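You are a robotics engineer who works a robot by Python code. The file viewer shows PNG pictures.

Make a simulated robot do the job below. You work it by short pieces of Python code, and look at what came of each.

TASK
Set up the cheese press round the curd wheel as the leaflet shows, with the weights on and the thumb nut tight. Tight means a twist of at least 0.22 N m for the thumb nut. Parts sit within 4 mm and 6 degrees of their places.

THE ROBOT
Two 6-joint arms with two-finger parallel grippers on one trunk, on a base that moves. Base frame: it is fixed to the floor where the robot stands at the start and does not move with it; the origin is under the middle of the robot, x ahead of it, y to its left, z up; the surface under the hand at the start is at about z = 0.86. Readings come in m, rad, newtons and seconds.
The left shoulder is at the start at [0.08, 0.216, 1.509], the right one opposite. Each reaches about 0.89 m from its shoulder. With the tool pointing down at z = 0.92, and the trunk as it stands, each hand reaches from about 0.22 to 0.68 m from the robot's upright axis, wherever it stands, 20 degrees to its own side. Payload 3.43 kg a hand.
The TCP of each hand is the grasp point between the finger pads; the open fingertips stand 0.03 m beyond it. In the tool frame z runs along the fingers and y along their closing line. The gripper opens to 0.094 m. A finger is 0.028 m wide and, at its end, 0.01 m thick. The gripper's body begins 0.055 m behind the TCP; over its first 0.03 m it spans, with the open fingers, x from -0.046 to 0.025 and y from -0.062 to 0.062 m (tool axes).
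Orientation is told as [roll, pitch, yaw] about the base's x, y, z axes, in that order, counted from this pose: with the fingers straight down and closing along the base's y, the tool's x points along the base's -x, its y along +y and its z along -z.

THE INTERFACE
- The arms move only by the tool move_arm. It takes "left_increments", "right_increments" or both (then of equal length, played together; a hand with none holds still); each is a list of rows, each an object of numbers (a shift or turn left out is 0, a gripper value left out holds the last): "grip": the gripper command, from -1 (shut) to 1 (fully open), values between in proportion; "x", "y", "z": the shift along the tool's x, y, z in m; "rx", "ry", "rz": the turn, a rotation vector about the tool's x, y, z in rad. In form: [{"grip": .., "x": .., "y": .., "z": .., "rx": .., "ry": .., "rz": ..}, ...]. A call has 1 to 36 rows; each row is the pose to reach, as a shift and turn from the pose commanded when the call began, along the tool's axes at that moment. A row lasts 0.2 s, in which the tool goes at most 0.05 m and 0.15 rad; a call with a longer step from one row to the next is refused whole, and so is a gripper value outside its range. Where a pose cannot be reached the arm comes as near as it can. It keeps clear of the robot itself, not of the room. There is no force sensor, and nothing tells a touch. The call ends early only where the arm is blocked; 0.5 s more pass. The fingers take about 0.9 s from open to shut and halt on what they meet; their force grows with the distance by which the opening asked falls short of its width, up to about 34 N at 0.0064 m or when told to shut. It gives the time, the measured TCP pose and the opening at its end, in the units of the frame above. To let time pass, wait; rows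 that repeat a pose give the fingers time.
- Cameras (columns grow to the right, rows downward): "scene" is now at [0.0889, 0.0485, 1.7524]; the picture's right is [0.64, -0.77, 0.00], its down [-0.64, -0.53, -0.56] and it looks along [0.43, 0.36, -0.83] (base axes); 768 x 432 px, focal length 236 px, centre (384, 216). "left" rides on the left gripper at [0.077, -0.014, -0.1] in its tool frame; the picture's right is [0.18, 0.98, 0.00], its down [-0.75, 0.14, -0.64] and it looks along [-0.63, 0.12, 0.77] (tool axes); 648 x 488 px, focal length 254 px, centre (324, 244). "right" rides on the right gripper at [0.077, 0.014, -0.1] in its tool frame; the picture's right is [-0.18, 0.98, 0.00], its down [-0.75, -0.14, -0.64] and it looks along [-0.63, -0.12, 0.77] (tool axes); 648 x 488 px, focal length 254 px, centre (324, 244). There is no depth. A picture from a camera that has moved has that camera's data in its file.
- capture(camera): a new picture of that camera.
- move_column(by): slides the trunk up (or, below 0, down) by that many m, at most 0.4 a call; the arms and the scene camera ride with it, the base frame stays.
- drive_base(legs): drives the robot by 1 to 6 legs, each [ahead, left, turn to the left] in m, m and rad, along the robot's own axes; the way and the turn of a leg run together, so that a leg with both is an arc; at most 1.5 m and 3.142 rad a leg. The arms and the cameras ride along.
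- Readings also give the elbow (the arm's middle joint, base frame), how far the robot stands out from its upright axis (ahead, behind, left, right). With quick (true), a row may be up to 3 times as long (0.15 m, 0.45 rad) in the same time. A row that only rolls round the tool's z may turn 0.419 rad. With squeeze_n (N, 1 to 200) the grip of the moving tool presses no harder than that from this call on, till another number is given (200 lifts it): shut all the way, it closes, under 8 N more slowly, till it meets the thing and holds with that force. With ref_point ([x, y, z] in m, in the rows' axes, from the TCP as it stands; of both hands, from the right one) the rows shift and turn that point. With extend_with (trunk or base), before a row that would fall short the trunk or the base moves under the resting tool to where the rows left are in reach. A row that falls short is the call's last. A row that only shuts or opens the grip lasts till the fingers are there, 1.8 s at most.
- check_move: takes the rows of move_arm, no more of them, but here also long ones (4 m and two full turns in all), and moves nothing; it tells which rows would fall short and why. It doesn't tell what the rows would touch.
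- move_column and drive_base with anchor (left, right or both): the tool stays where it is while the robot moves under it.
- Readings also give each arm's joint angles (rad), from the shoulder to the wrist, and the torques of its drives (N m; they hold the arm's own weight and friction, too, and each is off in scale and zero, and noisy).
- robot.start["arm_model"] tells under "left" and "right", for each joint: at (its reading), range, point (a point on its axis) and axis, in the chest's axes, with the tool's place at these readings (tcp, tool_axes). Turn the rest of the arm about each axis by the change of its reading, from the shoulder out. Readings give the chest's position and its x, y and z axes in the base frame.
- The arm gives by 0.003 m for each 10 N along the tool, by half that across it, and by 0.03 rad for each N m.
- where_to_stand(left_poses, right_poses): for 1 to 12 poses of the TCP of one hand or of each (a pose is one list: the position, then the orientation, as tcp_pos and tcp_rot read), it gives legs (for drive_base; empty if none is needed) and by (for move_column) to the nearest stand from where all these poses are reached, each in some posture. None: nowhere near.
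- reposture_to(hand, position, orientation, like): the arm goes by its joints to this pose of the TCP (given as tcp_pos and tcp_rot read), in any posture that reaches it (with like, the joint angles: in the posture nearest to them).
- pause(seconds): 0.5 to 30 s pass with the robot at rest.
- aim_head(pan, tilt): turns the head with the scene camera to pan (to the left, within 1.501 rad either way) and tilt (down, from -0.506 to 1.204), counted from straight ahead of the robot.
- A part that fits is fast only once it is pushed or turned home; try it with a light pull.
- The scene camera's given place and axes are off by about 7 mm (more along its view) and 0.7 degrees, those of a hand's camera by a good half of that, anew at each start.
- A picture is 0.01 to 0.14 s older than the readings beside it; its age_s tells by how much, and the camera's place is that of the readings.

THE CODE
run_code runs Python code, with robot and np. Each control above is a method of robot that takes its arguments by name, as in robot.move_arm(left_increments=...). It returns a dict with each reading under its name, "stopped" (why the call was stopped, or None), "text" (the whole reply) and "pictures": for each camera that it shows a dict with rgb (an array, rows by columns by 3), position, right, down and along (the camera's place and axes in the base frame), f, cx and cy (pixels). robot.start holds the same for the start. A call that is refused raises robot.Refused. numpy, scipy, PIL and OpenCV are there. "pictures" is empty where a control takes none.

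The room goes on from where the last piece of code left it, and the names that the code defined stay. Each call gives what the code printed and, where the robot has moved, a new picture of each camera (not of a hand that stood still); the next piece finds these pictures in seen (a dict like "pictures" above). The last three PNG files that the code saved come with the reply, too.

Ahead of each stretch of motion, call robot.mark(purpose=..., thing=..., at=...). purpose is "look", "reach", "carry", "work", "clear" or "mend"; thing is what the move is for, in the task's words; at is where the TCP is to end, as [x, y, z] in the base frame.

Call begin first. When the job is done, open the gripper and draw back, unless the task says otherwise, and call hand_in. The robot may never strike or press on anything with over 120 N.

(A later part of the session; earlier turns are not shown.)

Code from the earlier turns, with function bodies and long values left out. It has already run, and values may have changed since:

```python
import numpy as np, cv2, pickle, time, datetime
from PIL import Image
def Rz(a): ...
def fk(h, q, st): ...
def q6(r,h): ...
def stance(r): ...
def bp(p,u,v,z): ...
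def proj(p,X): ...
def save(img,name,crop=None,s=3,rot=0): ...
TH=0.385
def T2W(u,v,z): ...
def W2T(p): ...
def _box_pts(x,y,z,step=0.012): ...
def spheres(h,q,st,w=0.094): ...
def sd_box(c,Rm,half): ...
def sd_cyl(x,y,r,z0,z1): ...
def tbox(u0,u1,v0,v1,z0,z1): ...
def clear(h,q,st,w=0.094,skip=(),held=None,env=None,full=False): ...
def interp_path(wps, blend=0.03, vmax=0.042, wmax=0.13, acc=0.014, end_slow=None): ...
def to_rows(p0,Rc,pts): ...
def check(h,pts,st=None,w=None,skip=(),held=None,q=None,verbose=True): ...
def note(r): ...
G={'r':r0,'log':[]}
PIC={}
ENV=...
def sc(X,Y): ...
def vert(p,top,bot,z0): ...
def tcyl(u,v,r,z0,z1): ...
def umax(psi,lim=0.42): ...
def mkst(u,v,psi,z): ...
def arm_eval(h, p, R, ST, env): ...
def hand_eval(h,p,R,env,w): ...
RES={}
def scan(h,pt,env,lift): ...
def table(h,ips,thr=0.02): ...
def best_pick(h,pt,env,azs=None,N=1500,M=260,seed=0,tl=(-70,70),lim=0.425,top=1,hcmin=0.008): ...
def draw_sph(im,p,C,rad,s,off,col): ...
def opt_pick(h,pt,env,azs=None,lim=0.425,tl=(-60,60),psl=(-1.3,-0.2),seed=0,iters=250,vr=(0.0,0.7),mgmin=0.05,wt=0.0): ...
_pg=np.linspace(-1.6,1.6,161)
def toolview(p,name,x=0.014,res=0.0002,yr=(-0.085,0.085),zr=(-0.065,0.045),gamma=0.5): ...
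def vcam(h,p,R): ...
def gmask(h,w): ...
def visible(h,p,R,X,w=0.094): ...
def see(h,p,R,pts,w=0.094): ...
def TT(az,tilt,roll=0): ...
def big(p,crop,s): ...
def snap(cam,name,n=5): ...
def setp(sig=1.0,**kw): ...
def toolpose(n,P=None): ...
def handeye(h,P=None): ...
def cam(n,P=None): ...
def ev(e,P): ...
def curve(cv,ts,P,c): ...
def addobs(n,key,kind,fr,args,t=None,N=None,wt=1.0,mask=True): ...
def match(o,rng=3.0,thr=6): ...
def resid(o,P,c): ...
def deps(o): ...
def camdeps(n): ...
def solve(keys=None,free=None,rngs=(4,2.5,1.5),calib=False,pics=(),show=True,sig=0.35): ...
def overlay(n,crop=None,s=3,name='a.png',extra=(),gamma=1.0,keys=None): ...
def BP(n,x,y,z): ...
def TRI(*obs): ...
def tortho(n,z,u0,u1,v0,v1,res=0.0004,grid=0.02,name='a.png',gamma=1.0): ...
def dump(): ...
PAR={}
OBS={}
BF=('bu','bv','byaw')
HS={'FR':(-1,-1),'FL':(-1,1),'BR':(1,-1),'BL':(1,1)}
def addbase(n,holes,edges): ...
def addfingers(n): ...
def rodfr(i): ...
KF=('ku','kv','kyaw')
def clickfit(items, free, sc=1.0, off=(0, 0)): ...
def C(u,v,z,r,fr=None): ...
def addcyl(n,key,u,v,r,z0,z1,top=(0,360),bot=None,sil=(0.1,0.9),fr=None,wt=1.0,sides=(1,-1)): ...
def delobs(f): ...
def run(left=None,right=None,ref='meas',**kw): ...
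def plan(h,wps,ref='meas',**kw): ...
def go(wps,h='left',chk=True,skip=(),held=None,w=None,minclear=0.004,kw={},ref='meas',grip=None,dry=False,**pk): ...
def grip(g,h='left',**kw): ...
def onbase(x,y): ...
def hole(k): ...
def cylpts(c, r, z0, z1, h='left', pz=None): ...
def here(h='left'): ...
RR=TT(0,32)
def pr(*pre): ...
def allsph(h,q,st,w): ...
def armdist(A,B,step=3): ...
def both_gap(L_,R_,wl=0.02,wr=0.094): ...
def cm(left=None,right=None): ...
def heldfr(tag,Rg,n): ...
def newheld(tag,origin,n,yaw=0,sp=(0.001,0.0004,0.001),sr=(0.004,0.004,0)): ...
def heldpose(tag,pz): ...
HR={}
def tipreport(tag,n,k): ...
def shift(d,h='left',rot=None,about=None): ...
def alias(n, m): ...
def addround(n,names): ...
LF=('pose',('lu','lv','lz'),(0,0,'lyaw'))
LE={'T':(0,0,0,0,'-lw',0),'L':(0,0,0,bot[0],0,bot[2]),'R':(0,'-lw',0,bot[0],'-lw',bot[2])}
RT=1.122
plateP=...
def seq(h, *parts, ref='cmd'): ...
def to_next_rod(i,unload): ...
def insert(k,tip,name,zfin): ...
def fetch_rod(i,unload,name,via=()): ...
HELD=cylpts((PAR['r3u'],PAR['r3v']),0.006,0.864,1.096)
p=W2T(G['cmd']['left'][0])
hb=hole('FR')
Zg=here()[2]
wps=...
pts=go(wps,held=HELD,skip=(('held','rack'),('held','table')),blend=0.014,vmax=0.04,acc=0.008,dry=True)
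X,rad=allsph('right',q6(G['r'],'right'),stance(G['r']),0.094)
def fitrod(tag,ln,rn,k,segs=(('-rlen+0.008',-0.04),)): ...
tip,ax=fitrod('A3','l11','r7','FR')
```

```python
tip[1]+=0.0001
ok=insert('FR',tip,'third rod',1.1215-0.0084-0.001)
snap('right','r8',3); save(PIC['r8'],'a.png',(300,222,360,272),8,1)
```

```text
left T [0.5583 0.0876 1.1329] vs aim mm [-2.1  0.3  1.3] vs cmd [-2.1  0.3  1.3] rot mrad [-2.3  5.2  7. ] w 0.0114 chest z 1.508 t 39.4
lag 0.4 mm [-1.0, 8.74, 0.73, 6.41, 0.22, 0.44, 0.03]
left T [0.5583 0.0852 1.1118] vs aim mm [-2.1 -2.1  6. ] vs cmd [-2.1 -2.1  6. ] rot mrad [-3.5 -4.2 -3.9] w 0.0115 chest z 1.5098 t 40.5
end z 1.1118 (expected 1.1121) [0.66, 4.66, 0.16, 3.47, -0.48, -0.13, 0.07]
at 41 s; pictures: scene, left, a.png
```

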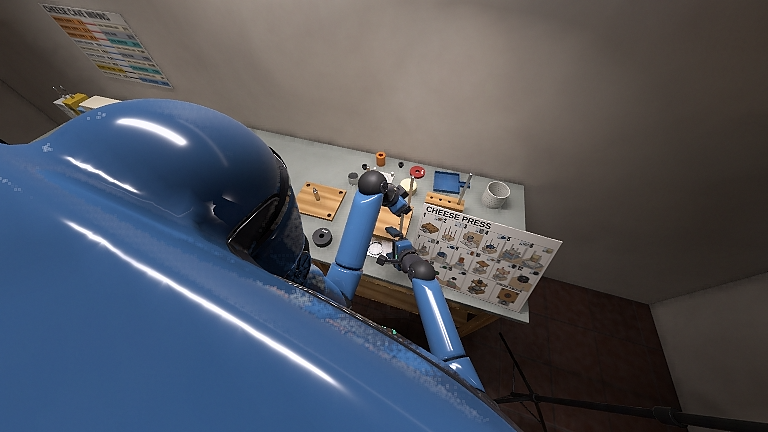

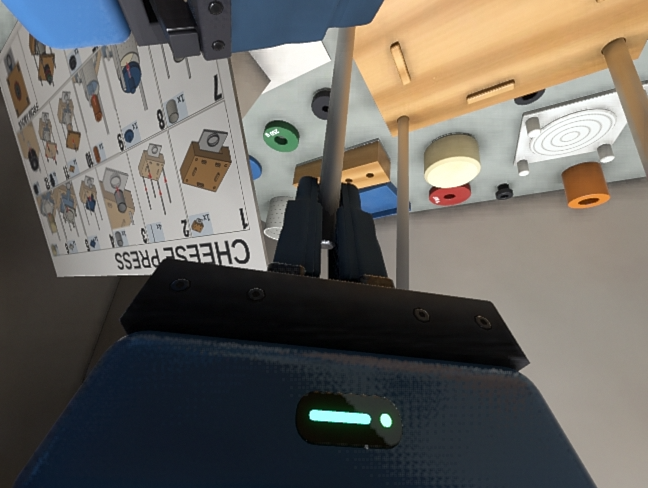

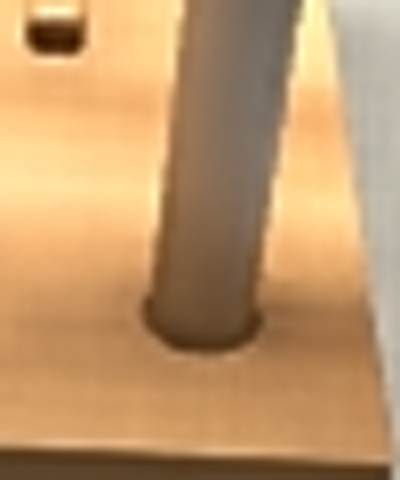

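```python
ENV['rodFR']=tcyl(*hole('FR'),0.006,0.9,RT)
fetch_rod(4,0.004,'fourth rod',via=[(T2W(0.60,0.045,1.19),TT(-28,32),None),(T2W(0.72,-0.075,1.175),TT(-8,32),None)])
snap('left','l12'); newheld('A4',(PAR['r4u']-0.0008,PAR['r4v'],PAR['rtop']),'l12',sp=(0.0012,0.0004,0.0012))
HELD=cylpts((PAR['r4u'],PAR['r4v']),0.006,0.864,1.096); p=W2T(G['cmd']['left'][0]); hb=hole('FL'); Zg=here()[2]
robot.mark(purpose='carry',thing='fourth rod',at=T2W(*hb,1.115).tolist())
wps=[(T2W(p[0],p[1],Zg+0.045),RR,None,0.02),(T2W(p[0],p[1],Zg+0.08),RR,None),(T2W(0.765,0.09,Zg+0.085),TT(-4,32),None),(T2W(0.71,0.16,Zg+0.085),TT(-8,32),None),(T2W(*hb,Zg+0.077),TT(-15,32),None),(T2W(*hb,Zg+0.060),TT(-15,32),None,0.008)]
pts=go(wps,held=HELD,skip=(('held','rack'),('held','table')),blend=0.016,vmax=0.042,acc=0.008,dry=True)
mg=check('left',pts,held=HELD,skip=(('held','rack'),('held','table'),('held','base'),('held','cleats')),verbose=False); gp=both_gap(pts,[G['cmd']['right']+(None,)]); print(gp); assert mg[1]>0.015 and gp[0]>0.025
r=run(left=pts)
snap('left','l13'); snap('right','r9'); alias('r9','r2')
addround('l12',('red',)); addcyl('l12','hoop','hu','hv','hR','tz','hz',top=(80,280),sil=(0.3,0.9)); addobs('l12','rackB','line',KF,('kx','-ky','kz','kx','ky','kz'),(0.3,0.97))
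addround('l13',('cup','curd'))
addobs('l13','baseB','line',BF,('bx','-by','bz','bx','by','bz'),(0.2,0.8)); addobs('l13','baseR','line',BF,('-bx','-by','bz','bx','-by','bz'),(0.5,0.8)); addobs('l13','baseL','line',BF,('-bx','by','bz','bx','by','bz'),(0.5,0.8))
tip,ax=fitrod('A4','l13','r9','FL')
```

```text
left rows 18 joint margin (0.187, 5, array([ 0.2388,  0.1467,  2.1999,  0.2206, -1.8205, -0.2992])) max dq (0.18, 10) 
  clear [(0.0048, 'fing', 'rodFR', 0), (0.007, 'fing', 'rack4', 15), (0.0237, 'fing', 'leaflet', 0), (0.0414, 'body', 'rodFR', 0), (0.0444, 'body', 'rack4', 17)]
left T [ 0.7996 -0.1169  1.0893] vs aim mm [-1.6 -0.6  1.8] vs cmd [-1.6 -0.6  1.8] rot mrad [ 0.8  0.5 -3.5] w 0.0115 chest z 1.5091 t 45.6
left rows 20 joint margin (0.179, 17, array([ 0.7498,  0.0641,  2.2471,  0.3264, -1.8285, -0.463 ])) max dq (0.14, 5) 
  clear [(0.005, 'held', 'base', 19), (0.0054, 'held', 'cleats', 19), (0.0465, 'fing', 'rodBR', 10), (0.0473, 'held', 'rodBR', 10), (0.0521, 'fing', 'rodBL', 13)]
(np.float64(0.058), 10)
left T [0.5559 0.2559 1.1504] vs aim mm [-0.1 -0.4  1.1] vs cmd [-0.1 -0.4  1.1] rot mrad [-0.4 -1.4  0.8] w 0.0114 chest z 1.5091 t 50.0
A4x=-0.0036(0.8)  A4y=0.0001(0.1)  A4z=-0.0056(1.1)  A4a=0.0007(1.2)  A4b=0.0025(2.4)  A4c=0.0000(0.0)  l13_0=0.0004(0.3)  l13_1=-0.0001(0.3)  l13_2=0.0010(0.3)  l13_3=-0.0001(0.7)  l13_4=-0.0011(0.8)  l13_5=0.0000(0.7)
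{'hrod_s1': (40, 0.11), 'hrod_s-1': (40, -0.12), 'hrod0_s1': (16, -0.0), 'hrod0_s-1': (10, -0.06)}
top [0.5564 0.2557 1.158 ] tip [0.5568 0.2555 0.9269] lean mrad [-1.9  0.8] tip-hole mm [ 0.8  -0.72  9.27]
at 50 s; pictures: scene, left, a.png
```

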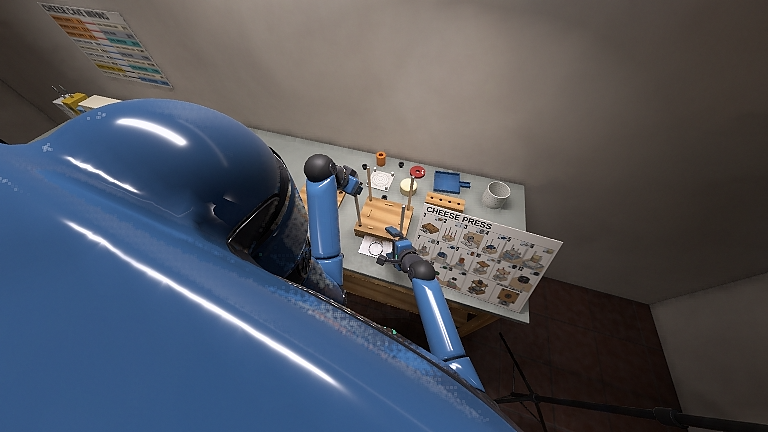

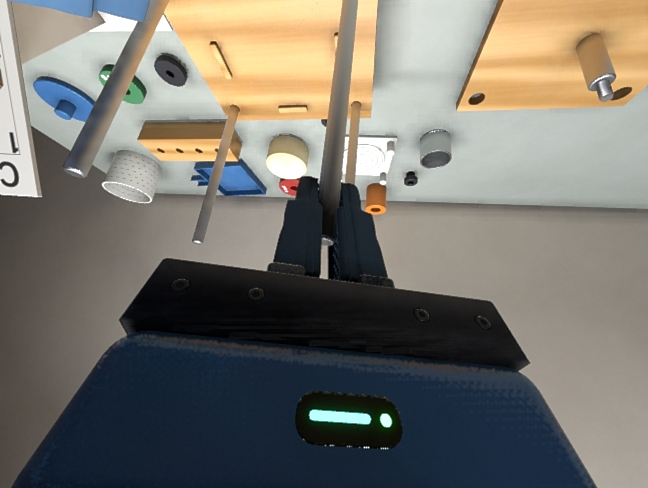

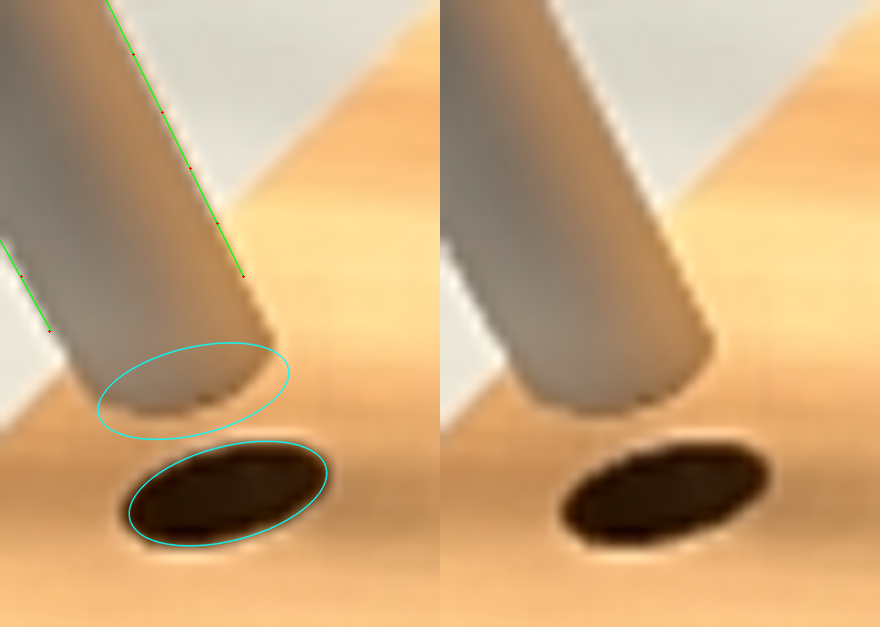

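```python
ok=insert('FL',tip,'fourth rod',1.1205-0.0067)
snap('right','r10'); alias('r10','r2'); snap('scene','s4'); snap('left','l14'); dump()
ENV['rodFL']=tcyl(*hole('FL'),0.006,0.9,RT)
# ring of the cup stand
clickfit([('r2',C('ringx','ringy','ringz','ringo',BF),[(135,470),(225,340),(377,510),(275,624),(330,400),(185,570)],3.5,(160,0)),('r2',C('ringx','ringy','ringz','ringi',BF),[(230,357),(363,510),(275,607)],3.5,(160,0)),('l0',C('ringx','ringy','ringz','ringo',BF),[(152,185),(195,147),(314,250),(275,305)],2,(0,0))],['ringx','ringy','ringz','ringo','ringi'])
overlay('r10',(170,70,290,200),7,'a.png',extra=[C('ringx','ringy','ringz',k,BF) for k in ('ringo','ringi')]);
```

```text
left T [0.5555 0.2563 1.1334] vs aim mm [ 0.4 -0.6  1.4] vs cmd [ 0.4 -0.6  1.4] rot mrad [-0.6 -2.4  2.8] w 0.0114 chest z 1.5091 t 51.0
lag 0.3 mm [-0.41, 8.1, 0.4, 6.98, 0.22, 0.37, 0.05]
left T [0.5546 0.2562 1.1139] vs aim mm [-0.6 -0.8  6.5] vs cmd [-0.6 -0.8  6.5] rot mrad [-0.  -6.7  0.9] w 0.0115 chest z 1.5086 t 52.2
end z 1.1139 (expected 1.1138) [0.36, 3.9, 0.19, 3.78, -0.15, -0.42, -0.03]
{'ringx': -0.1273, 'ringy': 0.0001, 'ringz': 0.8745, 'ringo': 0.03, 'ringi': 0.0266} max res 0.8
at 52 s; pictures: scene, left, a.png
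```

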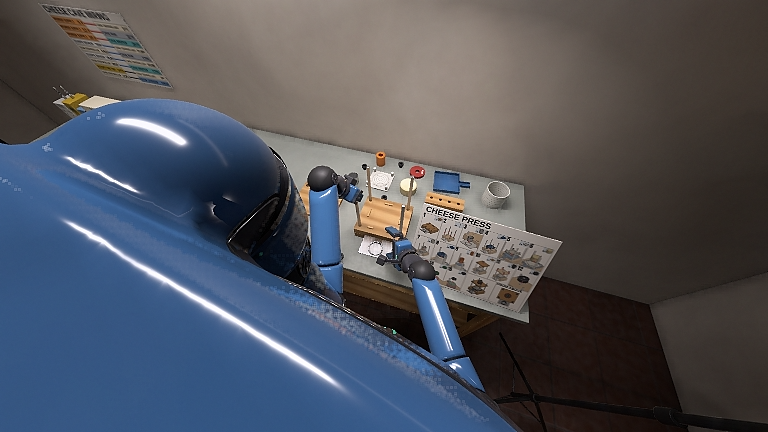

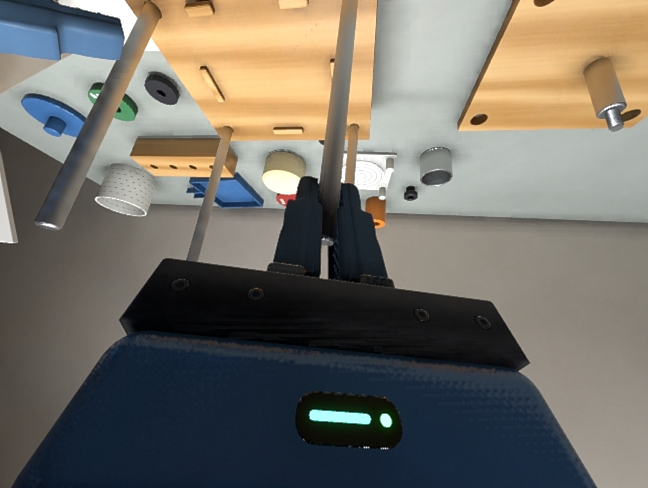

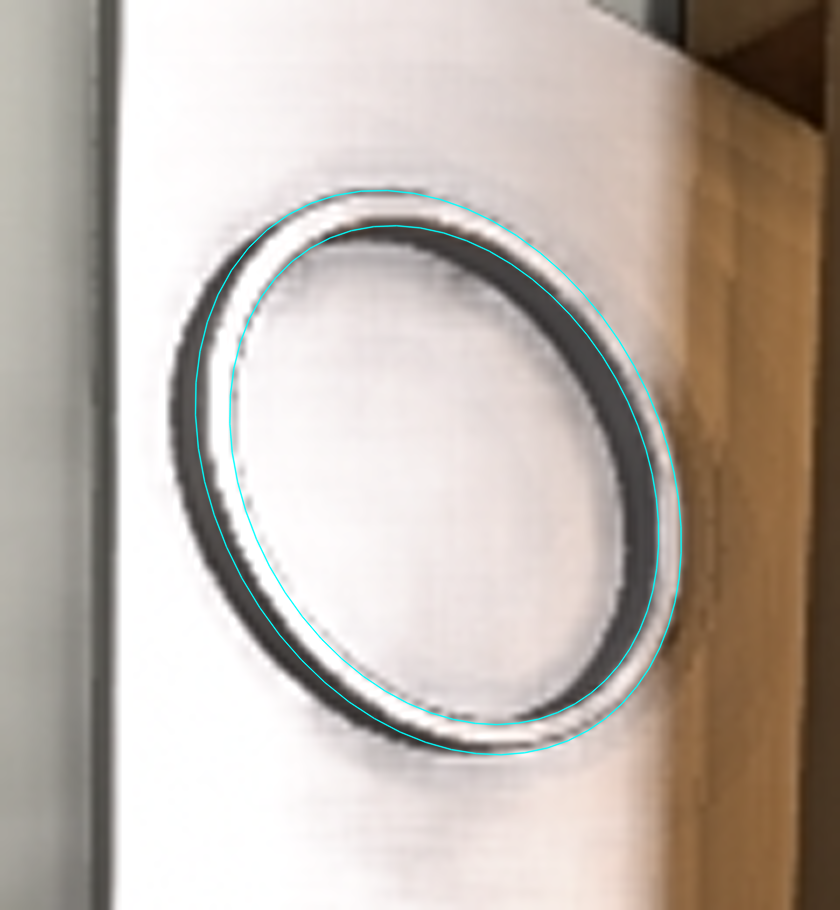

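```python
a=tortho('l12',0.875,0.86,1.05,-0.19,0.05,0.0004,0.02,None); b=tortho('l9',0.875,0.86,1.05,-0.19,0.05,0.0004,0.02,None); c=tortho('s4',0.875,0.86,1.05,-0.19,0.05,0.0004,0.02,None)
Image.fromarray(np.hstack([a,b,c])).save('a.png')
a=big(PIC['l12'],(290,60,470,180),5); b=big(PIC['l9'],(330,30,450,150),5); Image.fromarray(np.hstack([a,b])).save('b.png')
```

```text
at 52 s; pictures: a.png, b.png
```

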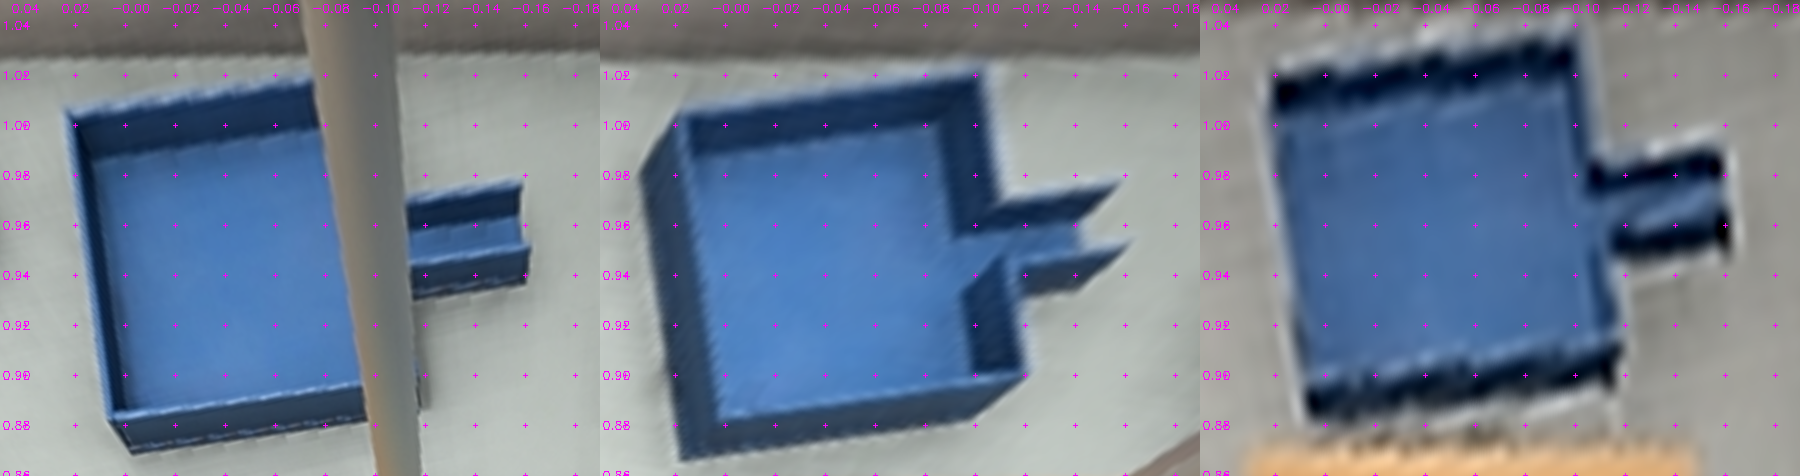

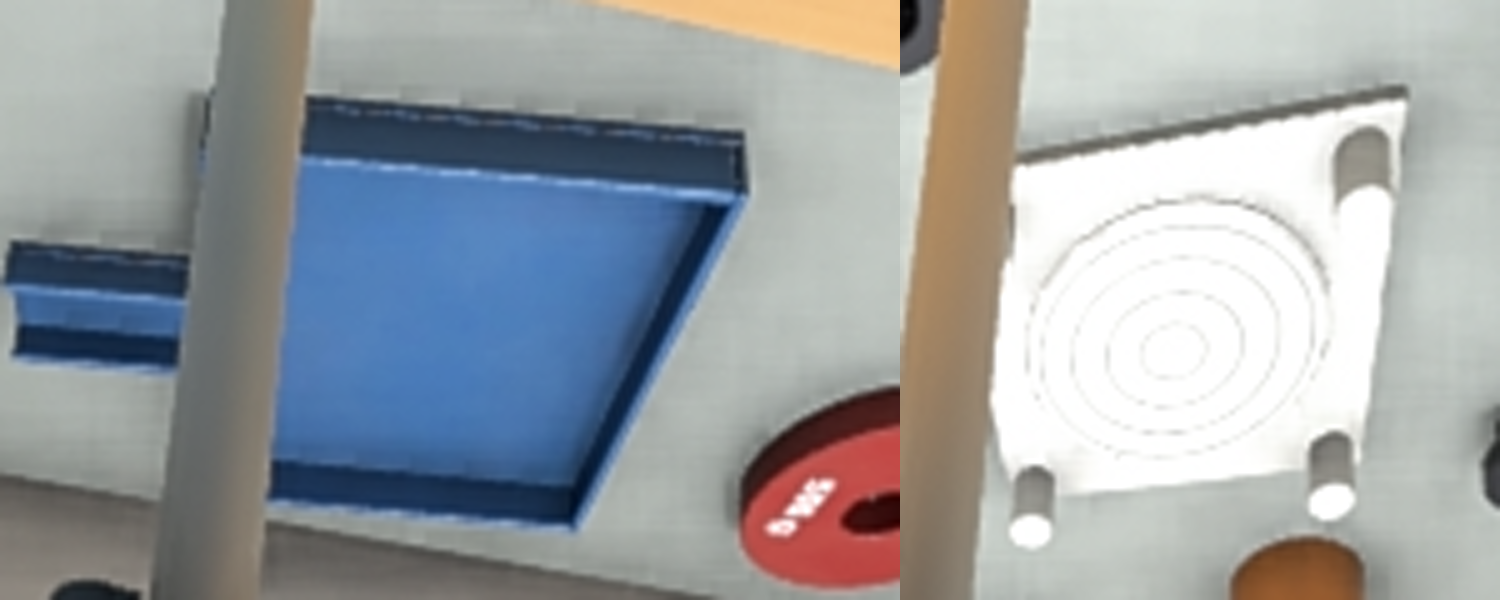

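```python
setp(0.01,tu=0.953,tv=-0.048,ta=0.0615,tb=0.0615,th=0.016,tsw=0.014,tsl=0.107); setp(tyaw=(1.71,0.05))
TF=('tu','tv','tyaw'); zt='tz+th'
def L_(fr,*a): return ('line',fr,a)
TE={'back':('ta','-tb',zt,'ta','tb',zt),'far':('-ta','-tb',zt,'ta','-tb',zt),'near':('-ta','tb',zt,'ta','tb',zt),'nearb':('-ta','tb','tz','ta','tb','tz'),'backb':('ta','-tb','tz','ta','tb','tz'),
    'frF':('-ta','-tb',zt,'-ta','-tsw',zt),'frN':('-ta','tsw',zt,'-ta','tb',zt),'spF':('-tsl','-tsw',zt,'-ta','-tsw',zt),'spNb':('-tsl','tsw','tz','-ta','tsw','tz'),'spE':('-tsl','tsw','tz','-tsl','tsw',zt)}
A=(5,(290,60))
clickfit([('l12',L_(TF,*TE['back']),[(748,192),(577,531)],*A),('l12',L_(TF,*TE['far']),[(577,531),(275,503)],*A),('l12',L_(TF,*TE['nearb']),[(310,96),(742,132)],*A),('l12',L_(TF,*TE['near']),[(310,155),(745,188)],*A),('l12',L_(TF,*TE['spF']),[(14,362),(175,374)],*A),('l12',L_(TF,*TE['spNb']),[(12,241),(185,255)],*A),('l12',L_(TF,*TE['spE']),[(10,243),(4,285)],*A),('l12',L_(TF,*TE['frN']),[(199,150)],*A)],['tu','tv','tyaw','ta','tb','th','tsw','tsl'])
for n,ks in [('l12',['back',('far',(0.35,0.95)),('nearb',(0.3,0.95)),('spF',(0.05,0.7)),('spNb',(0.05,0.7))]),('l9',['backb','far','frF','frN','spF','nearb']),('l10',['back',('far',(0.6,0.95)),('nearb',(0.6,0.95)),'frF','frN']),('l5',['backb','far'])]:
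    for k in ks:
        k,t=k if isinstance(k,tuple) else (k,None); addobs(n,'tray'+k,'line',TF,TE[k],t,wt=0.5 if k.endswith('b') else 1)
setp(0.01,mu=0.866,mv=0.269,ma=0.057,mt=0.005,mp=0.0475,mpr=0.006,mph=0.028,mdr=0.044,mdh=0.008); setp(myaw=(-0.035,0.05)); MF=('mu','mv','myaw')
B=(5,(330-180,30))
def post(sx,sy): return C('%d*mp'%sx,'%d*mp'%sy,'tz+mph','mpr',MF)
def circpts(c,r): return [(c[0]+r,c[1]),(c[0]-r,c[1]),(c[0],c[1]+r*0.8),(c[0],c[1]-r*0.8)]
A2=(2.8,(0,0))
clickfit([('l9',post(1,-1),circpts((1031,529),22),*B),('l9',post(1,1),circpts((1331,500),24),*B),('l2',post(-1,-1),circpts((1510,190),22),*A2),('l2',post(-1,1),circpts((1711,251),23),*A2),('l2',post(1,-1),circpts((1329,365),16),*A2),('l2',post(1,1),circpts((1489,404),16),*A2),
 ('l9',L_(MF,'-ma','-ma','tz+mt','-ma','ma','tz+mt'),[(1020,166),(1405,98)],*B),('l9',L_(MF,'-ma','-ma','tz','-ma','ma','tz'),[(1020,152),(1405,85)],*B),('l9',L_(MF,'-ma','ma','tz+mt','ma','ma','tz+mt'),[(1406,100),(1364,440)],*B),('l9',L_(MF,'ma','-ma','tz+mt','ma','ma','tz+mt'),[(1060,496),(1300,472)],*B)],['mu','mv','myaw','ma','mt','mp','mpr','mph'])
ME={'F':('-ma','-ma','tz+mt','-ma','ma','tz+mt'),'B':('ma','-ma','tz+mt','ma','ma','tz+mt'),'L':('-ma','ma','tz+mt','ma','ma','tz+mt'),'R':('-ma','-ma','tz+mt','ma','-ma','tz+mt')}
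for n,ks,ps in [('l9',[('F',(0.2,0.95)),('B',(0.25,0.75)),'L'],[(1,-1),(1,1)]),('l2',['F','R',('B',(0.25,0.75))],[(1,-1),(1,1),(-1,1)]),('l3',['F','R',('B',(0.25,0.75))],[(1,-1),(1,1)]),('l11',['R',('B',(0.25,0.75))],[(1,-1),(1,1)])]:
    for k in ks:
        k,t=k if isinstance(k,tuple) else (k,None); addobs(n,'mat'+k,'line',MF,ME[k],t)
    for s in ps: addobs(n,'matp%d%d'%s,*post(*s))
solve(lambda k:k[1].startswith(('tray','mat')),free=['tu','tv','tyaw','ta','tb','th','tsw','mu','mv','myaw','ma','mt','mp','mpr','mph'],rngs=(2.5,1.5))
a=overlay('l9',(180,30,450,190),5,None,keys=lambda k:k[1].startswith(('tray','mat')),extra=[C(0,0,'tz+mdh','mdr',MF)]); Image.fromarray(a).save('a.png')
Image.fromarray(np.hstack([tortho(n,0.924,0.53,0.72,0.07,0.28,0.0003,0.02,None) for n in ('l1','r2')])).save('b.png')
```

```text
{'tu': 0.9479, 'tv': -0.0482, 'tyaw': 1.7075, 'ta': 0.0622, 'tb': 0.0613, 'th': 0.0182, 'tsw': 0.0121, 'tsl': 0.1131} max res 0.7
{'mu': 0.8639, 'mv': 0.2699, 'myaw': -0.0359, 'ma': 0.057, 'mt': 0.0058, 'mp': 0.0475, 'mpr': 0.0083, 'mph': 0.0287} max res 1.9
edges 659 median |res| px 0.17 bad: [(('l12', 'trayspNb'), 9, 1.3), (('l5', 'traybackb'), 19, 0.7)]
ma=0.0571(0.1)  mp=0.0470(0.1)  mph=0.0305(0.1)  mpr=0.0068(0.1)  mt=0.0066(0.2)  mu=0.8635(0.1)  mv=0.2699(0.1)  myaw=-0.0331(1.1)  ta=0.0618(0.1)  tb=0.0624(0.2)  th=0.0157(0.3)  tsw=0.0113(0.3)  tu=0.9491(0.2)  tv=-0.0484(0.1)  tyaw=1.7058(1.8)
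at 52 s; pictures: a.png, b.png
```

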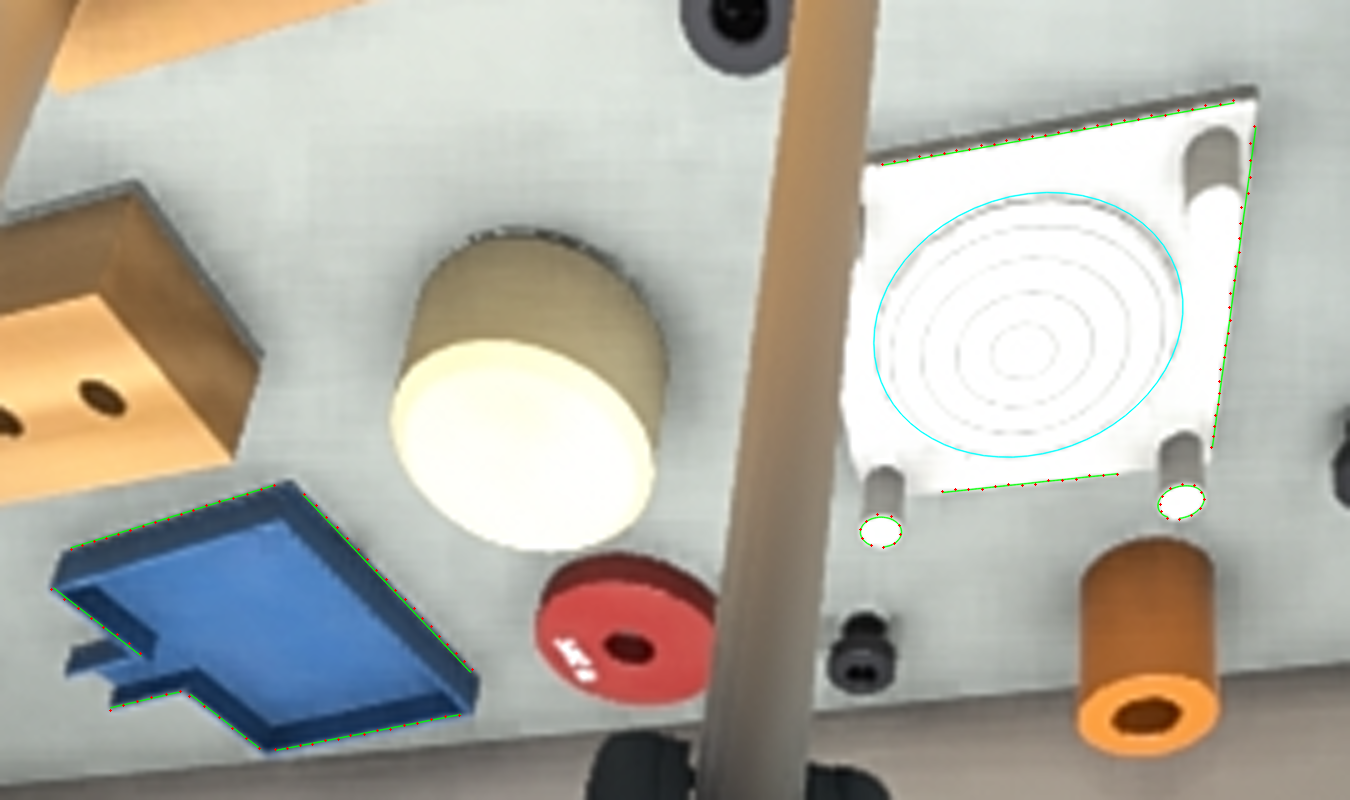

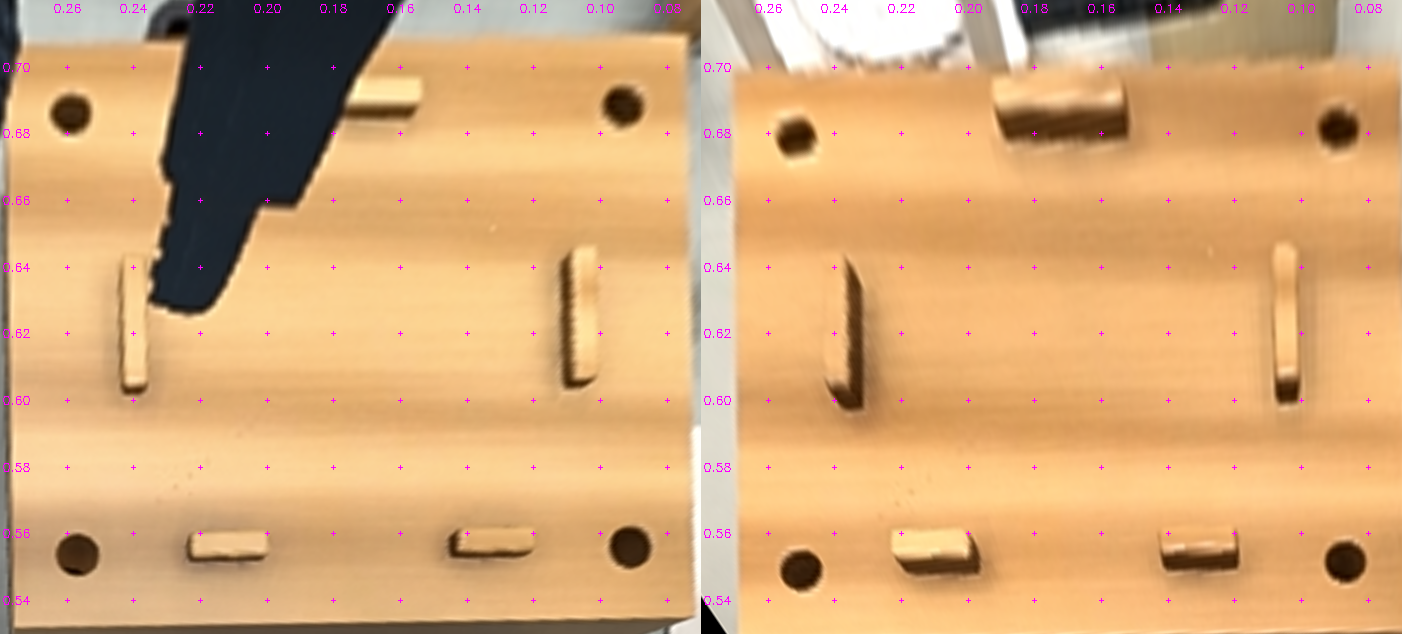

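```python
print(G['r']['stands out'])
PAR['scene3']=-0.012
for n in ('s1',):
    addbase(n,HS,['F','B','R','L']); addround(n,('red','curd','cup')); addcyl(n,'hoop','hu','hv','hR','tz','hz',top=(80,280),sil=None)
    addobs(n,'leafT','line',LF,LE['T'],(0.02,0.4)); addobs(n,'leafL','line',LF,LE['L'],(0.05,0.9))
addobs('l11','leafT','line',LF,LE['T']); addobs('l11','leafL','line',LF,LE['L'],(0.05,0.9)); addobs('l11','leafR','line',LF,LE['R'],(0.05,0.7)); addobs('r1','leafT','line',LF,LE['T'],(0.25,0.45)); addobs('r0','leafL','line',LF,LE['L'],(0.03,0.5)); addobs('l13','leafL','line',LF,LE['L'],(0.03,0.5)); addobs('l13','leafT','line',LF,LE['T'],(0.005,0.06)); addobs('l5','leafT','line',LF,LE['T'],(0.005,0.1))
solve(lambda k:k[0]=='s1',free=['scene%d'%i for i in range(6)],rngs=(3,2,1.5))
solve(lambda k:k[1].startswith('leaf'),free=['lu','lv','lz','lw','lyaw','lp'],rngs=(3,2,1.5))
s=cam('s4')
a=s['rgb'].astype(float); PIC['s4g']=dict(PIC['s4']); PIC['s4g']['rgb']=(255*(a/255)**0.5).astype(np.uint8)
ex_=[np.array([T2W(0.445,v,z) for v in (-0.45,0.6)]) for z in (0,0.2)]+[np.array([T2W(0.385,v,0.86) for v in (-0.45,0.6)])]
overlay('s4g',(310,250,510,360),7,'a.png',extra=ex_)
print('edge',[BP('r2',*uv,0.86) for uv in [(19,0),(23,200),(34,470)]])
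```

```text
[0.453, 0.332, 0.492, 0.316]
edges 215 median |res| px 0.13 bad: []
scene0=0.0054(1.5)  scene1=0.0097(1.3)  scene2=0.0073(1.2)  scene3=-0.0005(1.3)  scene4=-0.0045(1.5)  scene5=-0.0040(1.2)
edges 248 median |res| px 0.38 bad: [(('l11', 'leafL'), 21, 0.9), (('l13', 'leafL'), 26, 1.2)]
lp=0.5384(0.8)  lu=0.5869(0.0)  lv=0.0241(0.1)  lw=0.4327(1.3)  lyaw=-0.0357(0.8)  lz=1.1247(0.1)
edge [array([0.3867, 0.207 , 0.86  ]), array([0.3871, 0.1086, 0.86  ]), array([ 0.3898, -0.0443,  0.86  ])]
at 52 s; pictures: a.png
```

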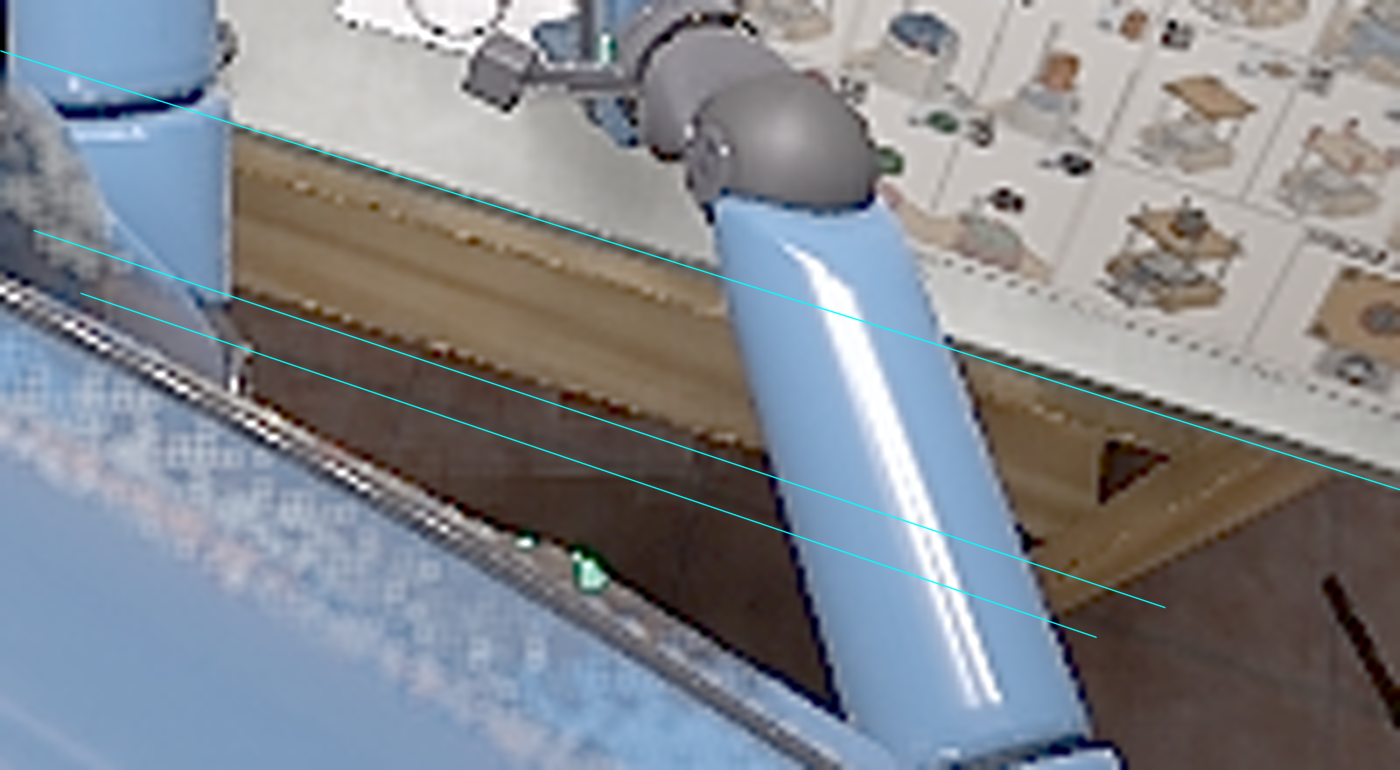

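```python
c=cam('r1')
for z in (0.1,0.15,0.2,0.25,0.3): print(z,'struts',bp(c,16,37.5,z)[:2],bp(c,43.5,163,z)[:2],'lamps',bp(c,12,4,z)[:2],bp(c,87,158.5,z)[:2],bp(c,79,191.5,z)[:2],'side',bp(c,15,208.5,z)[:2],'front',bp(c,52,80,z)[:2])
print('leg',BP('s1',338,298,0),BP('s1',455,334,0),BP('s1',459,337.5,0))
print('tripod feet',W2T(bp(c,101,183,0)),BP('s4',310+1327/7,250+578/7,0))
```

```text
0.1 struts [0.1872 0.1176] [ 0.097  -0.2028] lamps [0.2127 0.1857] [ 0.208  -0.2028] [ 0.1426 -0.3096] side [-0.0326 -0.3342] front [0.2176 0.0226]
0.15 struts [0.1981 0.1155] [ 0.1117 -0.1911] lamps [0.2224 0.1807] [ 0.2179 -0.1912] [ 0.1553 -0.2935] side [-0.0124 -0.317 ] front [0.2271 0.0246]
0.2 struts [0.2089 0.1134] [ 0.1264 -0.1795] lamps [0.2321 0.1757] [ 0.2278 -0.1795] [ 0.168  -0.2773] side [ 0.0078 -0.2998] front [0.2366 0.0266]
0.25 struts [0.2197 0.1113] [ 0.141  -0.1679] lamps [0.2418 0.1706] [ 0.2378 -0.1679] [ 0.1808 -0.2611] side [ 0.028  -0.2825] front [0.2461 0.0285]
0.3 struts [0.2305 0.1092] [ 0.1557 -0.1563] lamps [0.2515 0.1656] [ 0.2477 -0.1563] [ 0.1935 -0.2449] side [ 0.0483 -0.2653] front [0.2556 0.0305]
leg [0.4409 0.4667 0.    ] [ 0.4634 -0.3712  0.    ] [ 0.4505 -0.3994  0.    ]
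tripod feet [ 0.0583 -0.3707  0.    ] [ 0.563  -0.6533  0.    ]
at 52 s; pictures: none, as the robot has not moved
```

```python
lib8=r'''
BASE_OUT=np.array([(0.245,0),(0.24,0.175),(0.18,0.27),(0.10,0.285),(0,0.29),(-0.1,0.29),(-0.27,0.27),(-0.328,0.175),(-0.332,0)]); BASE_OUT=np.vstack([BASE_OUT,BASE_OUT*[1,-1]])
def gpose(c,az,tilt,zlow,yoff=0.0):
    # TCP pose for a fingertip grasp of an upright thing whose axis stands at c=(u,v); zlow: lowest finger corner
    R=TT(az,tilt); t=np.radians(tilt); e=np.sign(t)*min(0.011,abs(tilt)*0.00025)
    p=T2W(c[0],c[1],0)-R@[e,yoff,0.03]; p[2]=zlow+0.03*np.cos(t)+0.014*abs(np.sin(t)); return p,R
'''
open('lib8.py','w').write(lib8); exec(lib8)
_ug=np.array([umax(a) for a in _pg])
A_=Rz(TH+PAR['lyaw']); lex=-A_[:,1]; ley=A_@[np.sin(PAR['lp']),0,np.cos(PAR['lp'])]; LTL=T2W(PAR['lu'],PAR['lv'],PAR['lz']); ln=np.cross(lex,ley)
ENV['leaflet']=sd_box(LTL+lex*PAR['lw']/2-ley*0.152+ln*0.001,np.stack([lex,ley,ln],1),[PAR['lw']/2+0.002,0.153,0.004])
ENV['wall']=tbox(1.045,1.3,-2,2,0,2.5); ENV['table']=tbox(0.385,1.04,-0.43,1.6,0.72,0.86)
CU,CV=PAR['bu'],PAR['bv']; CC=(CU,CV); RT=1.121
e0=[ENV[k] for k in ('table','leaflet','base','wall','rack','prop')]; rodsP=[ENV['rod'+k] for k in HS]; e1=e0+rodsP; e2=e1+plateP
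def ontray(x,y): return np.array([PAR['tu'],PAR['tv']])+Rz(PAR['tyaw'])[:2,:2]@[x,y]
def onmat(x,y): return np.array([PAR['mu'],PAR['mv']])+Rz(PAR['myaw'])[:2,:2]@[x,y]
ALL=list(range(-180,180,15)); ty=np.degrees(PAR['tyaw'])
# name: pick centre, pick az list, zlow, yoffs, env | place centre, az list, zlow, lift, env
OP={'cup':((0.817,0.3945),ALL,0.877,[0],e1+[ENV['pin']],onbase(-0.127,0),ALL,0.883,0.03,e1),
'tray_sp':(ontray(-0.08,0),[ty],0.862,[0],e1,onbase(-0.08,0),[1],0.92,0.03,e1),
'tray_sp2':(ontray(-0.08,0),[ty-180],0.862,[0],e1,onbase(-0.08,0),[-179],0.92,0.03,e1),
'tray_side':(ontray(0,0.061),[ty],0.867,[0],e1,onbase(0,0.061),[1],0.925,0.03,e1),
'tray_side2':(ontray(0,0.061),[ty-180],0.867,[0],e1,onbase(0,0.061),[-179],0.925,0.03,e1),
'matFR':(onmat(-.047,-.047),ALL,0.876,[0],e1,onbase(-.047,-.047),ALL,0.937,0.03,e1),
'matBL':(onmat(.047,.047),ALL,0.876,[0],e1,onbase(.047,.047),ALL,0.937,0.03,e1),
'curd':((0.844,0.123),ALL,0.88,[0],e1,CC,ALL,0.949,0.035,e1),
'hoop':((0.90,-0.268),ALL,0.925,[.046,-.046],e1,CC,ALL,0.992,0.06,e1),
'follower':((0.7236,-0.247),ALL,0.874,[0],e1,CC,ALL,0.992,0.045,e1),
'spacer':((0.983,0.307),ALL,0.897,[0],e1,CC,ALL,1.024,0.035,e1)}
V0=np.arange(-0.05,0.56,0.05); PS=np.radians([-80,-70,-60,-45,-30]); ZS=np.array([1.508,1.47,1.43,1.39,1.35,1.30,1.25,1.2])
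ST=np.array([mkst(umax(ps,0.428),v,ps,z) for ps in PS for v in V0 for z in ZS]); shp=(len(PS),len(V0),len(ZS)); TL_=[-45,-35,-25,-12,0,12,25,35,45]
def scan2(c,azs,zlow,yoffs,env,lift,ST=ST,tl=TL_):
    out=np.full((len(tl),len(yoffs),len(azs),len(ST)),-1.0)
    for i,t in enumerate(tl):
        for k,yo in enumerate(yoffs):
            for j,az in enumerate(azs):
                p,R=gpose(c,az,t,zlow,yo); hc=min(hand_eval('left',p,R,env,0),hand_eval('left',p+[0,0,lift],R,env,0))
                if hc<0.008: continue
                cl,mg=arm_eval('left',p,R,ST,env); cl2,mg2=arm_eval('left',p+[0,0,lift],R,ST,env[:1])
                out[i,k,j]=np.where(np.minimum(mg,mg2)>0.05,np.minimum(cl,hc*2),-1)
    return out
def show(n):
    a,b=RES[n]; A=a.reshape(*a.shape[:3],*shp).max((2,5)); B=b.reshape(*b.shape[:3],*shp).max((2,5)); S=np.minimum(A,B).max(1); Pk=A.max((0,1))
    for ip in range(len(PS)):
        print('%-10s%4d'%(n,np.degrees(PS[ip]).round()),' '.join(('%3d/%-3d'%(S[:,ip,iv].max()*1000,TL_[np.argmax(S[:,ip,iv]-0.0003*np.abs(TL_))]) if S[:,ip,iv].max()>0.01 else ('  p%-4d'%(Pk[ip,iv]*1000) if Pk[ip,iv]>0.01 else '   .   ')) for iv in range(len(V0))))
RES={}; t0=time.time(); print(' '*14,' '.join('%7.2f'%v for v in V0))
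for n,o in OP.items():
    RES[n]=(scan2(*o[:5],0.04),scan2(o[5],o[6],o[7],o[3],o[9],o[8])); show(n)
print(time.time()-t0)
```

```text
-0.05    0.00    0.05    0.10    0.15    0.20    0.25    0.30    0.35    0.40    0.45    0.50    0.55
cup        -80    .       .       .     27/-45  13/-45  22/-12  59/-12  86/-25 106/-35 122/-35 122/-35 122/-35 122/-35
cup        -70   p18    22/-45  14/-45  15/0    62/-12  81/-25 101/-35 122/-35 122/-35 122/-35 122/-35 122/-35 122/-35
cup        -60    .     26/-12  37/-12  63/-12  73/-12  81/-12 107/-35 122/-35 122/-35 117/-35 122/-35 122/-35 122/-35
cup        -45  20/-12  38/-12  53/-12  70/-12  92/-25 117/-35 113/-35 122/-35 122/-35 119/-35 120/-35 122/-35 122/-35
cup        -30  36/-12  59/-12  82/-25  97/-25 120/-35 118/-35 122/-35 122/-35 122/-35 122/-35 122/-35 122/-35 122/-35
tray_sp    -80   p29     p40     p26     p20     p22      .       .       .       .       .       .       .       .   
tray_sp    -70    .       .      p12      .       .       .       .       .       .       .       .       .       .   
tray_sp    -60   p15      .       .       .       .       .       .       .       .       .       .       .       .   
tray_sp    -45    .       .       .       .       .       .       .       .       .       .       .       .       .   
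tray_sp    -30    .       .       .       .       .       .       .       .       .       .       .       .       .   
tray_sp2   -80   p29     p35     p26     p20     p22      .       .       .       .       .       .       .       .   
tray_sp2   -70    .       .      p12      .       .       .       .       .       .       .       .       .       .   
tray_sp2   -60   p15      .       .       .       .       .       .       .       .       .       .       .       .   
tray_sp2   -45    .       .       .       .       .       .       .       .       .       .       .       .       .   
tray_sp2   -30    .       .       .       .       .       .       .       .       .       .       .       .       .   
tray_side  -80   p65     p72     p55     p44     p33     p10      .       .      p11     p17      .       .       .   
tray_side  -70   p61     p57    18/0    13/0     p18      .       .       .       .       .       .       .       .   
tray_side  -60  18/0    18/0     p26     p30      .       .       .       .       .       .       .       .       .   
tray_side  -45   p40    11/0      .       .       .       .       .       .       .       .       .       .       .   
tray_side  -30    .      p17      .       .       .       .       .       .       .       .       .       .       .   
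tray_side2 -80   p65     p72     p55     p44     p33     p10      .      p17     p24     p17      .       .       .   
tray_side2 -70   p61     p57     p26     p48     p18      .      p12      .       .       .       .       .       .   
tray_side2 -60   p29     p41     p26     p30      .       .       .       .       .       .       .       .       .   
tray_side2 -45   p40     p24      .       .      p10     p22      .       .       .       .       .       .       .   
tray_side2 -30    .      p17      .      p10      .       .       .       .       .       .       .       .       .   
matFR      -80    .       .      p43     p42    32/-12  32/-12  29/-25  29/-25  41/-45  60/-45  60/-45  60/-45  60/-45
matFR      -70   p30     p39    32/-12  32/-12  32/-12  29/-12  37/-45  45/-45  60/-45  60/-45  60/-45  60/-45  60/-45
matFR      -60  24/-12  32/-12  32/-12  32/-12  30/-12  29/-25  38/-45  60/-45  60/-45  60/-45  60/-45  60/-45  60/-45
matFR      -45  32/-12  32/-12  32/-12  29/-12  29/-25  33/-25  60/-45  60/-45  60/-45  60/-45  60/-45  60/-45  60/-45
matFR      -30  32/-12  32/-12  30/-12  31/-25  35/-45  57/-45  60/-45  60/-45  60/-45  60/-45  60/-45  60/-45  60/-45
matBL      -80    .       .      p26     p41    33/25   29/25   25/25   34/25   25/35   23/35   13/-35  13/45   13/45 
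matBL      -70   p21     p32    25/25   33/25   25/35   32/25   32/25   25/25   25/35   18/35   13/45   13/45   14/-12
matBL      -60  22/25   25/25   31/25   26/25   24/35   31/25   30/25   25/35   22/35   14/-35  13/45   20/-25  28/-12
matBL      -45  25/25   33/25   25/35   26/25   31/25   29/25   25/35   23/35   15/-35  13/45   29/-25  32/-12  32/-12
matBL      -30  25/25   25/35   32/25   30/25   30/25   25/35   24/35   16/35   13/-35  20/-25  32/-12  32/-12  32/-12
curd       -80   p35     p50     p41     p39    32/25   32/-12  44/12   45/12   36/-12  24/-12  18/-12  32/-45  32/-45
curd       -70   p39    20/-12  32/25   32/25   32/-12  44/12   48/12   39/-12  29/-12  19/-12  29/-45  32/-45  32/35 
curd       -60  32/25   32/25   32/25   35/-12  47/12   42/12   36/-12  33/-12  23/-12  25/-12  32/-45  32/35   32/35 
curd       -45  32/25   32/25   41/12   51/12   46/12   38/-12  28/-12  25/-12  26/-12  32/-45  32/35   32/35   32/35 
curd       -30  33/-12  40/12   49/12   40/12   27/-12  30/-12  25/-12  26/-45  32/-45  32/-35  32/35   32/35   32/-45
hoop       -80   p96     p86     p97    19/12   29/-12  31/-12  29/-25  22/35     .       .       .       .       .   
hoop       -70  29/-12  19/12   24/-25  30/-25  30/-12  16/35   12/35     .       .       .       .       .       .   
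hoop       -60  44/-12  24/-25  30/-25  30/-12  19/-25    .       .       .       .       .       .       .       .   
hoop       -45  24/-25  30/-25  30/-25  16/35     .       .       .       .       .       .       .       .       .   
hoop       -30  30/-25  30/-25    .       .       .       .       .       .       .       .       .       .       .   
follower   -80   p39     p39    26/25   19/-25  28/-12  26/-12  12/-25    .       .       .       .       .       .   
follower   -70  12/-25  26/25   18/-25  17/-12  17/-12    .       .       .       .       .       .       .       .   
follower   -60  18/-25  25/-25  20/-12  14/-25    .       .       .       .       .       .       .       .       .   
follower   -45  20/-12  12/-12    .       .       .       .       .       .       .       .       .       .       .   
follower   -30  14/-12    .       .       .       .       .       .       .       .       .       .       .       .   
spacer     -80    .       .     18/-25  35/-25  35/-25  32/35   32/25   42/25   42/25   49/25   50/25   50/12   51/12 
spacer     -70  21/35   28/-25  32/25   32/-25  32/-45  32/-45  32/-35  43/25   50/25   50/12   51/12   52/12   56/12 
spacer     -60  26/-25  35/-25  32/35   32/35   32/45   32/35   42/25   42/25   50/25   52/12   52/12   55/12   63/12 
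spacer     -45  30/35   32/35   32/-45  29/45   32/-35  32/25   44/25   50/25   53/12   54/12   57/12   50/25   50/25 
spacer     -30  28/-45  32/45   30/45   30/-35  36/25   42/25   50/25   50/12   55/12   58/12   50/25   50/25   32/35 
14.042177438735962
at 52 s; pictures: none, as the robot has not moved
```

```python
st=stance(G['r'])
def probe(q):
    f=fk('left',q,st); q0=q6(G['r'],'left'); qm=q.copy(); qm[1]=0.3; qm[2]=1.6; qm[4]=-1.7
    path=[q0+(qm-q0)*t for t in np.linspace(0.2,1,5)]+[qm+(q-qm)*t for t in np.linspace(0.2,1,5)]
    pts=[(fk('left',x,st)['p'],fk('left',x,st)['R'],None) for x in path]
    return robot.check_move(left_increments=to_rows(*G['cmd']['left'],pts))['text']
for q1 in (1.2,1.5,1.75):
    for q2 in (-0.1,-0.2,-0.3,-0.45):
        t=probe(np.array([q1,q2,1.9,0,-1.6,0])); print(q1,q2,t[:150])
```

```text
1.2 -0.1 every row is in reach
1.2 -0.2 every row is in reach
1.2 -0.3 left hand would fall short: row 10 (row 10: the arm would meet the robot's body; short by 0.04 m and 0.035 rad; no clear posture reaches the last pose
1.2 -0.45 left hand would fall short: row 9, 10 (row 9: the arm would meet the robot's body; short by 0.043 m and 0.035 rad; no clear posture reaches the last p
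1.5 -0.1 every row is in reach
1.5 -0.2 every row is in reach
1.5 -0.3 left hand would fall short: row 10 (row 10: the arm would meet the robot's body; short by 0.026 m and 0.017 rad; no clear posture reaches the last pos
1.5 -0.45 left hand would fall short: row 9, 10 (row 9: the arm would meet the robot's body; short by 0.029 m and 0.035 rad; no clear posture reaches the last p
1.75 -0.1 every row is in reach
1.75 -0.2 every row is in reach
1.75 -0.3 left hand would fall short: row 10 (row 10: the arm would meet the robot's body; short by 0.034 m and 0.017 rad; no clear posture reaches the last pos
1.75 -0.45 left hand would fall short: row 9, 10 (row 9: the arm would meet the robot's body; short by 0.037 m and 0.035 rad; no clear posture reaches the last p
at 52 s; pictures: scene
```

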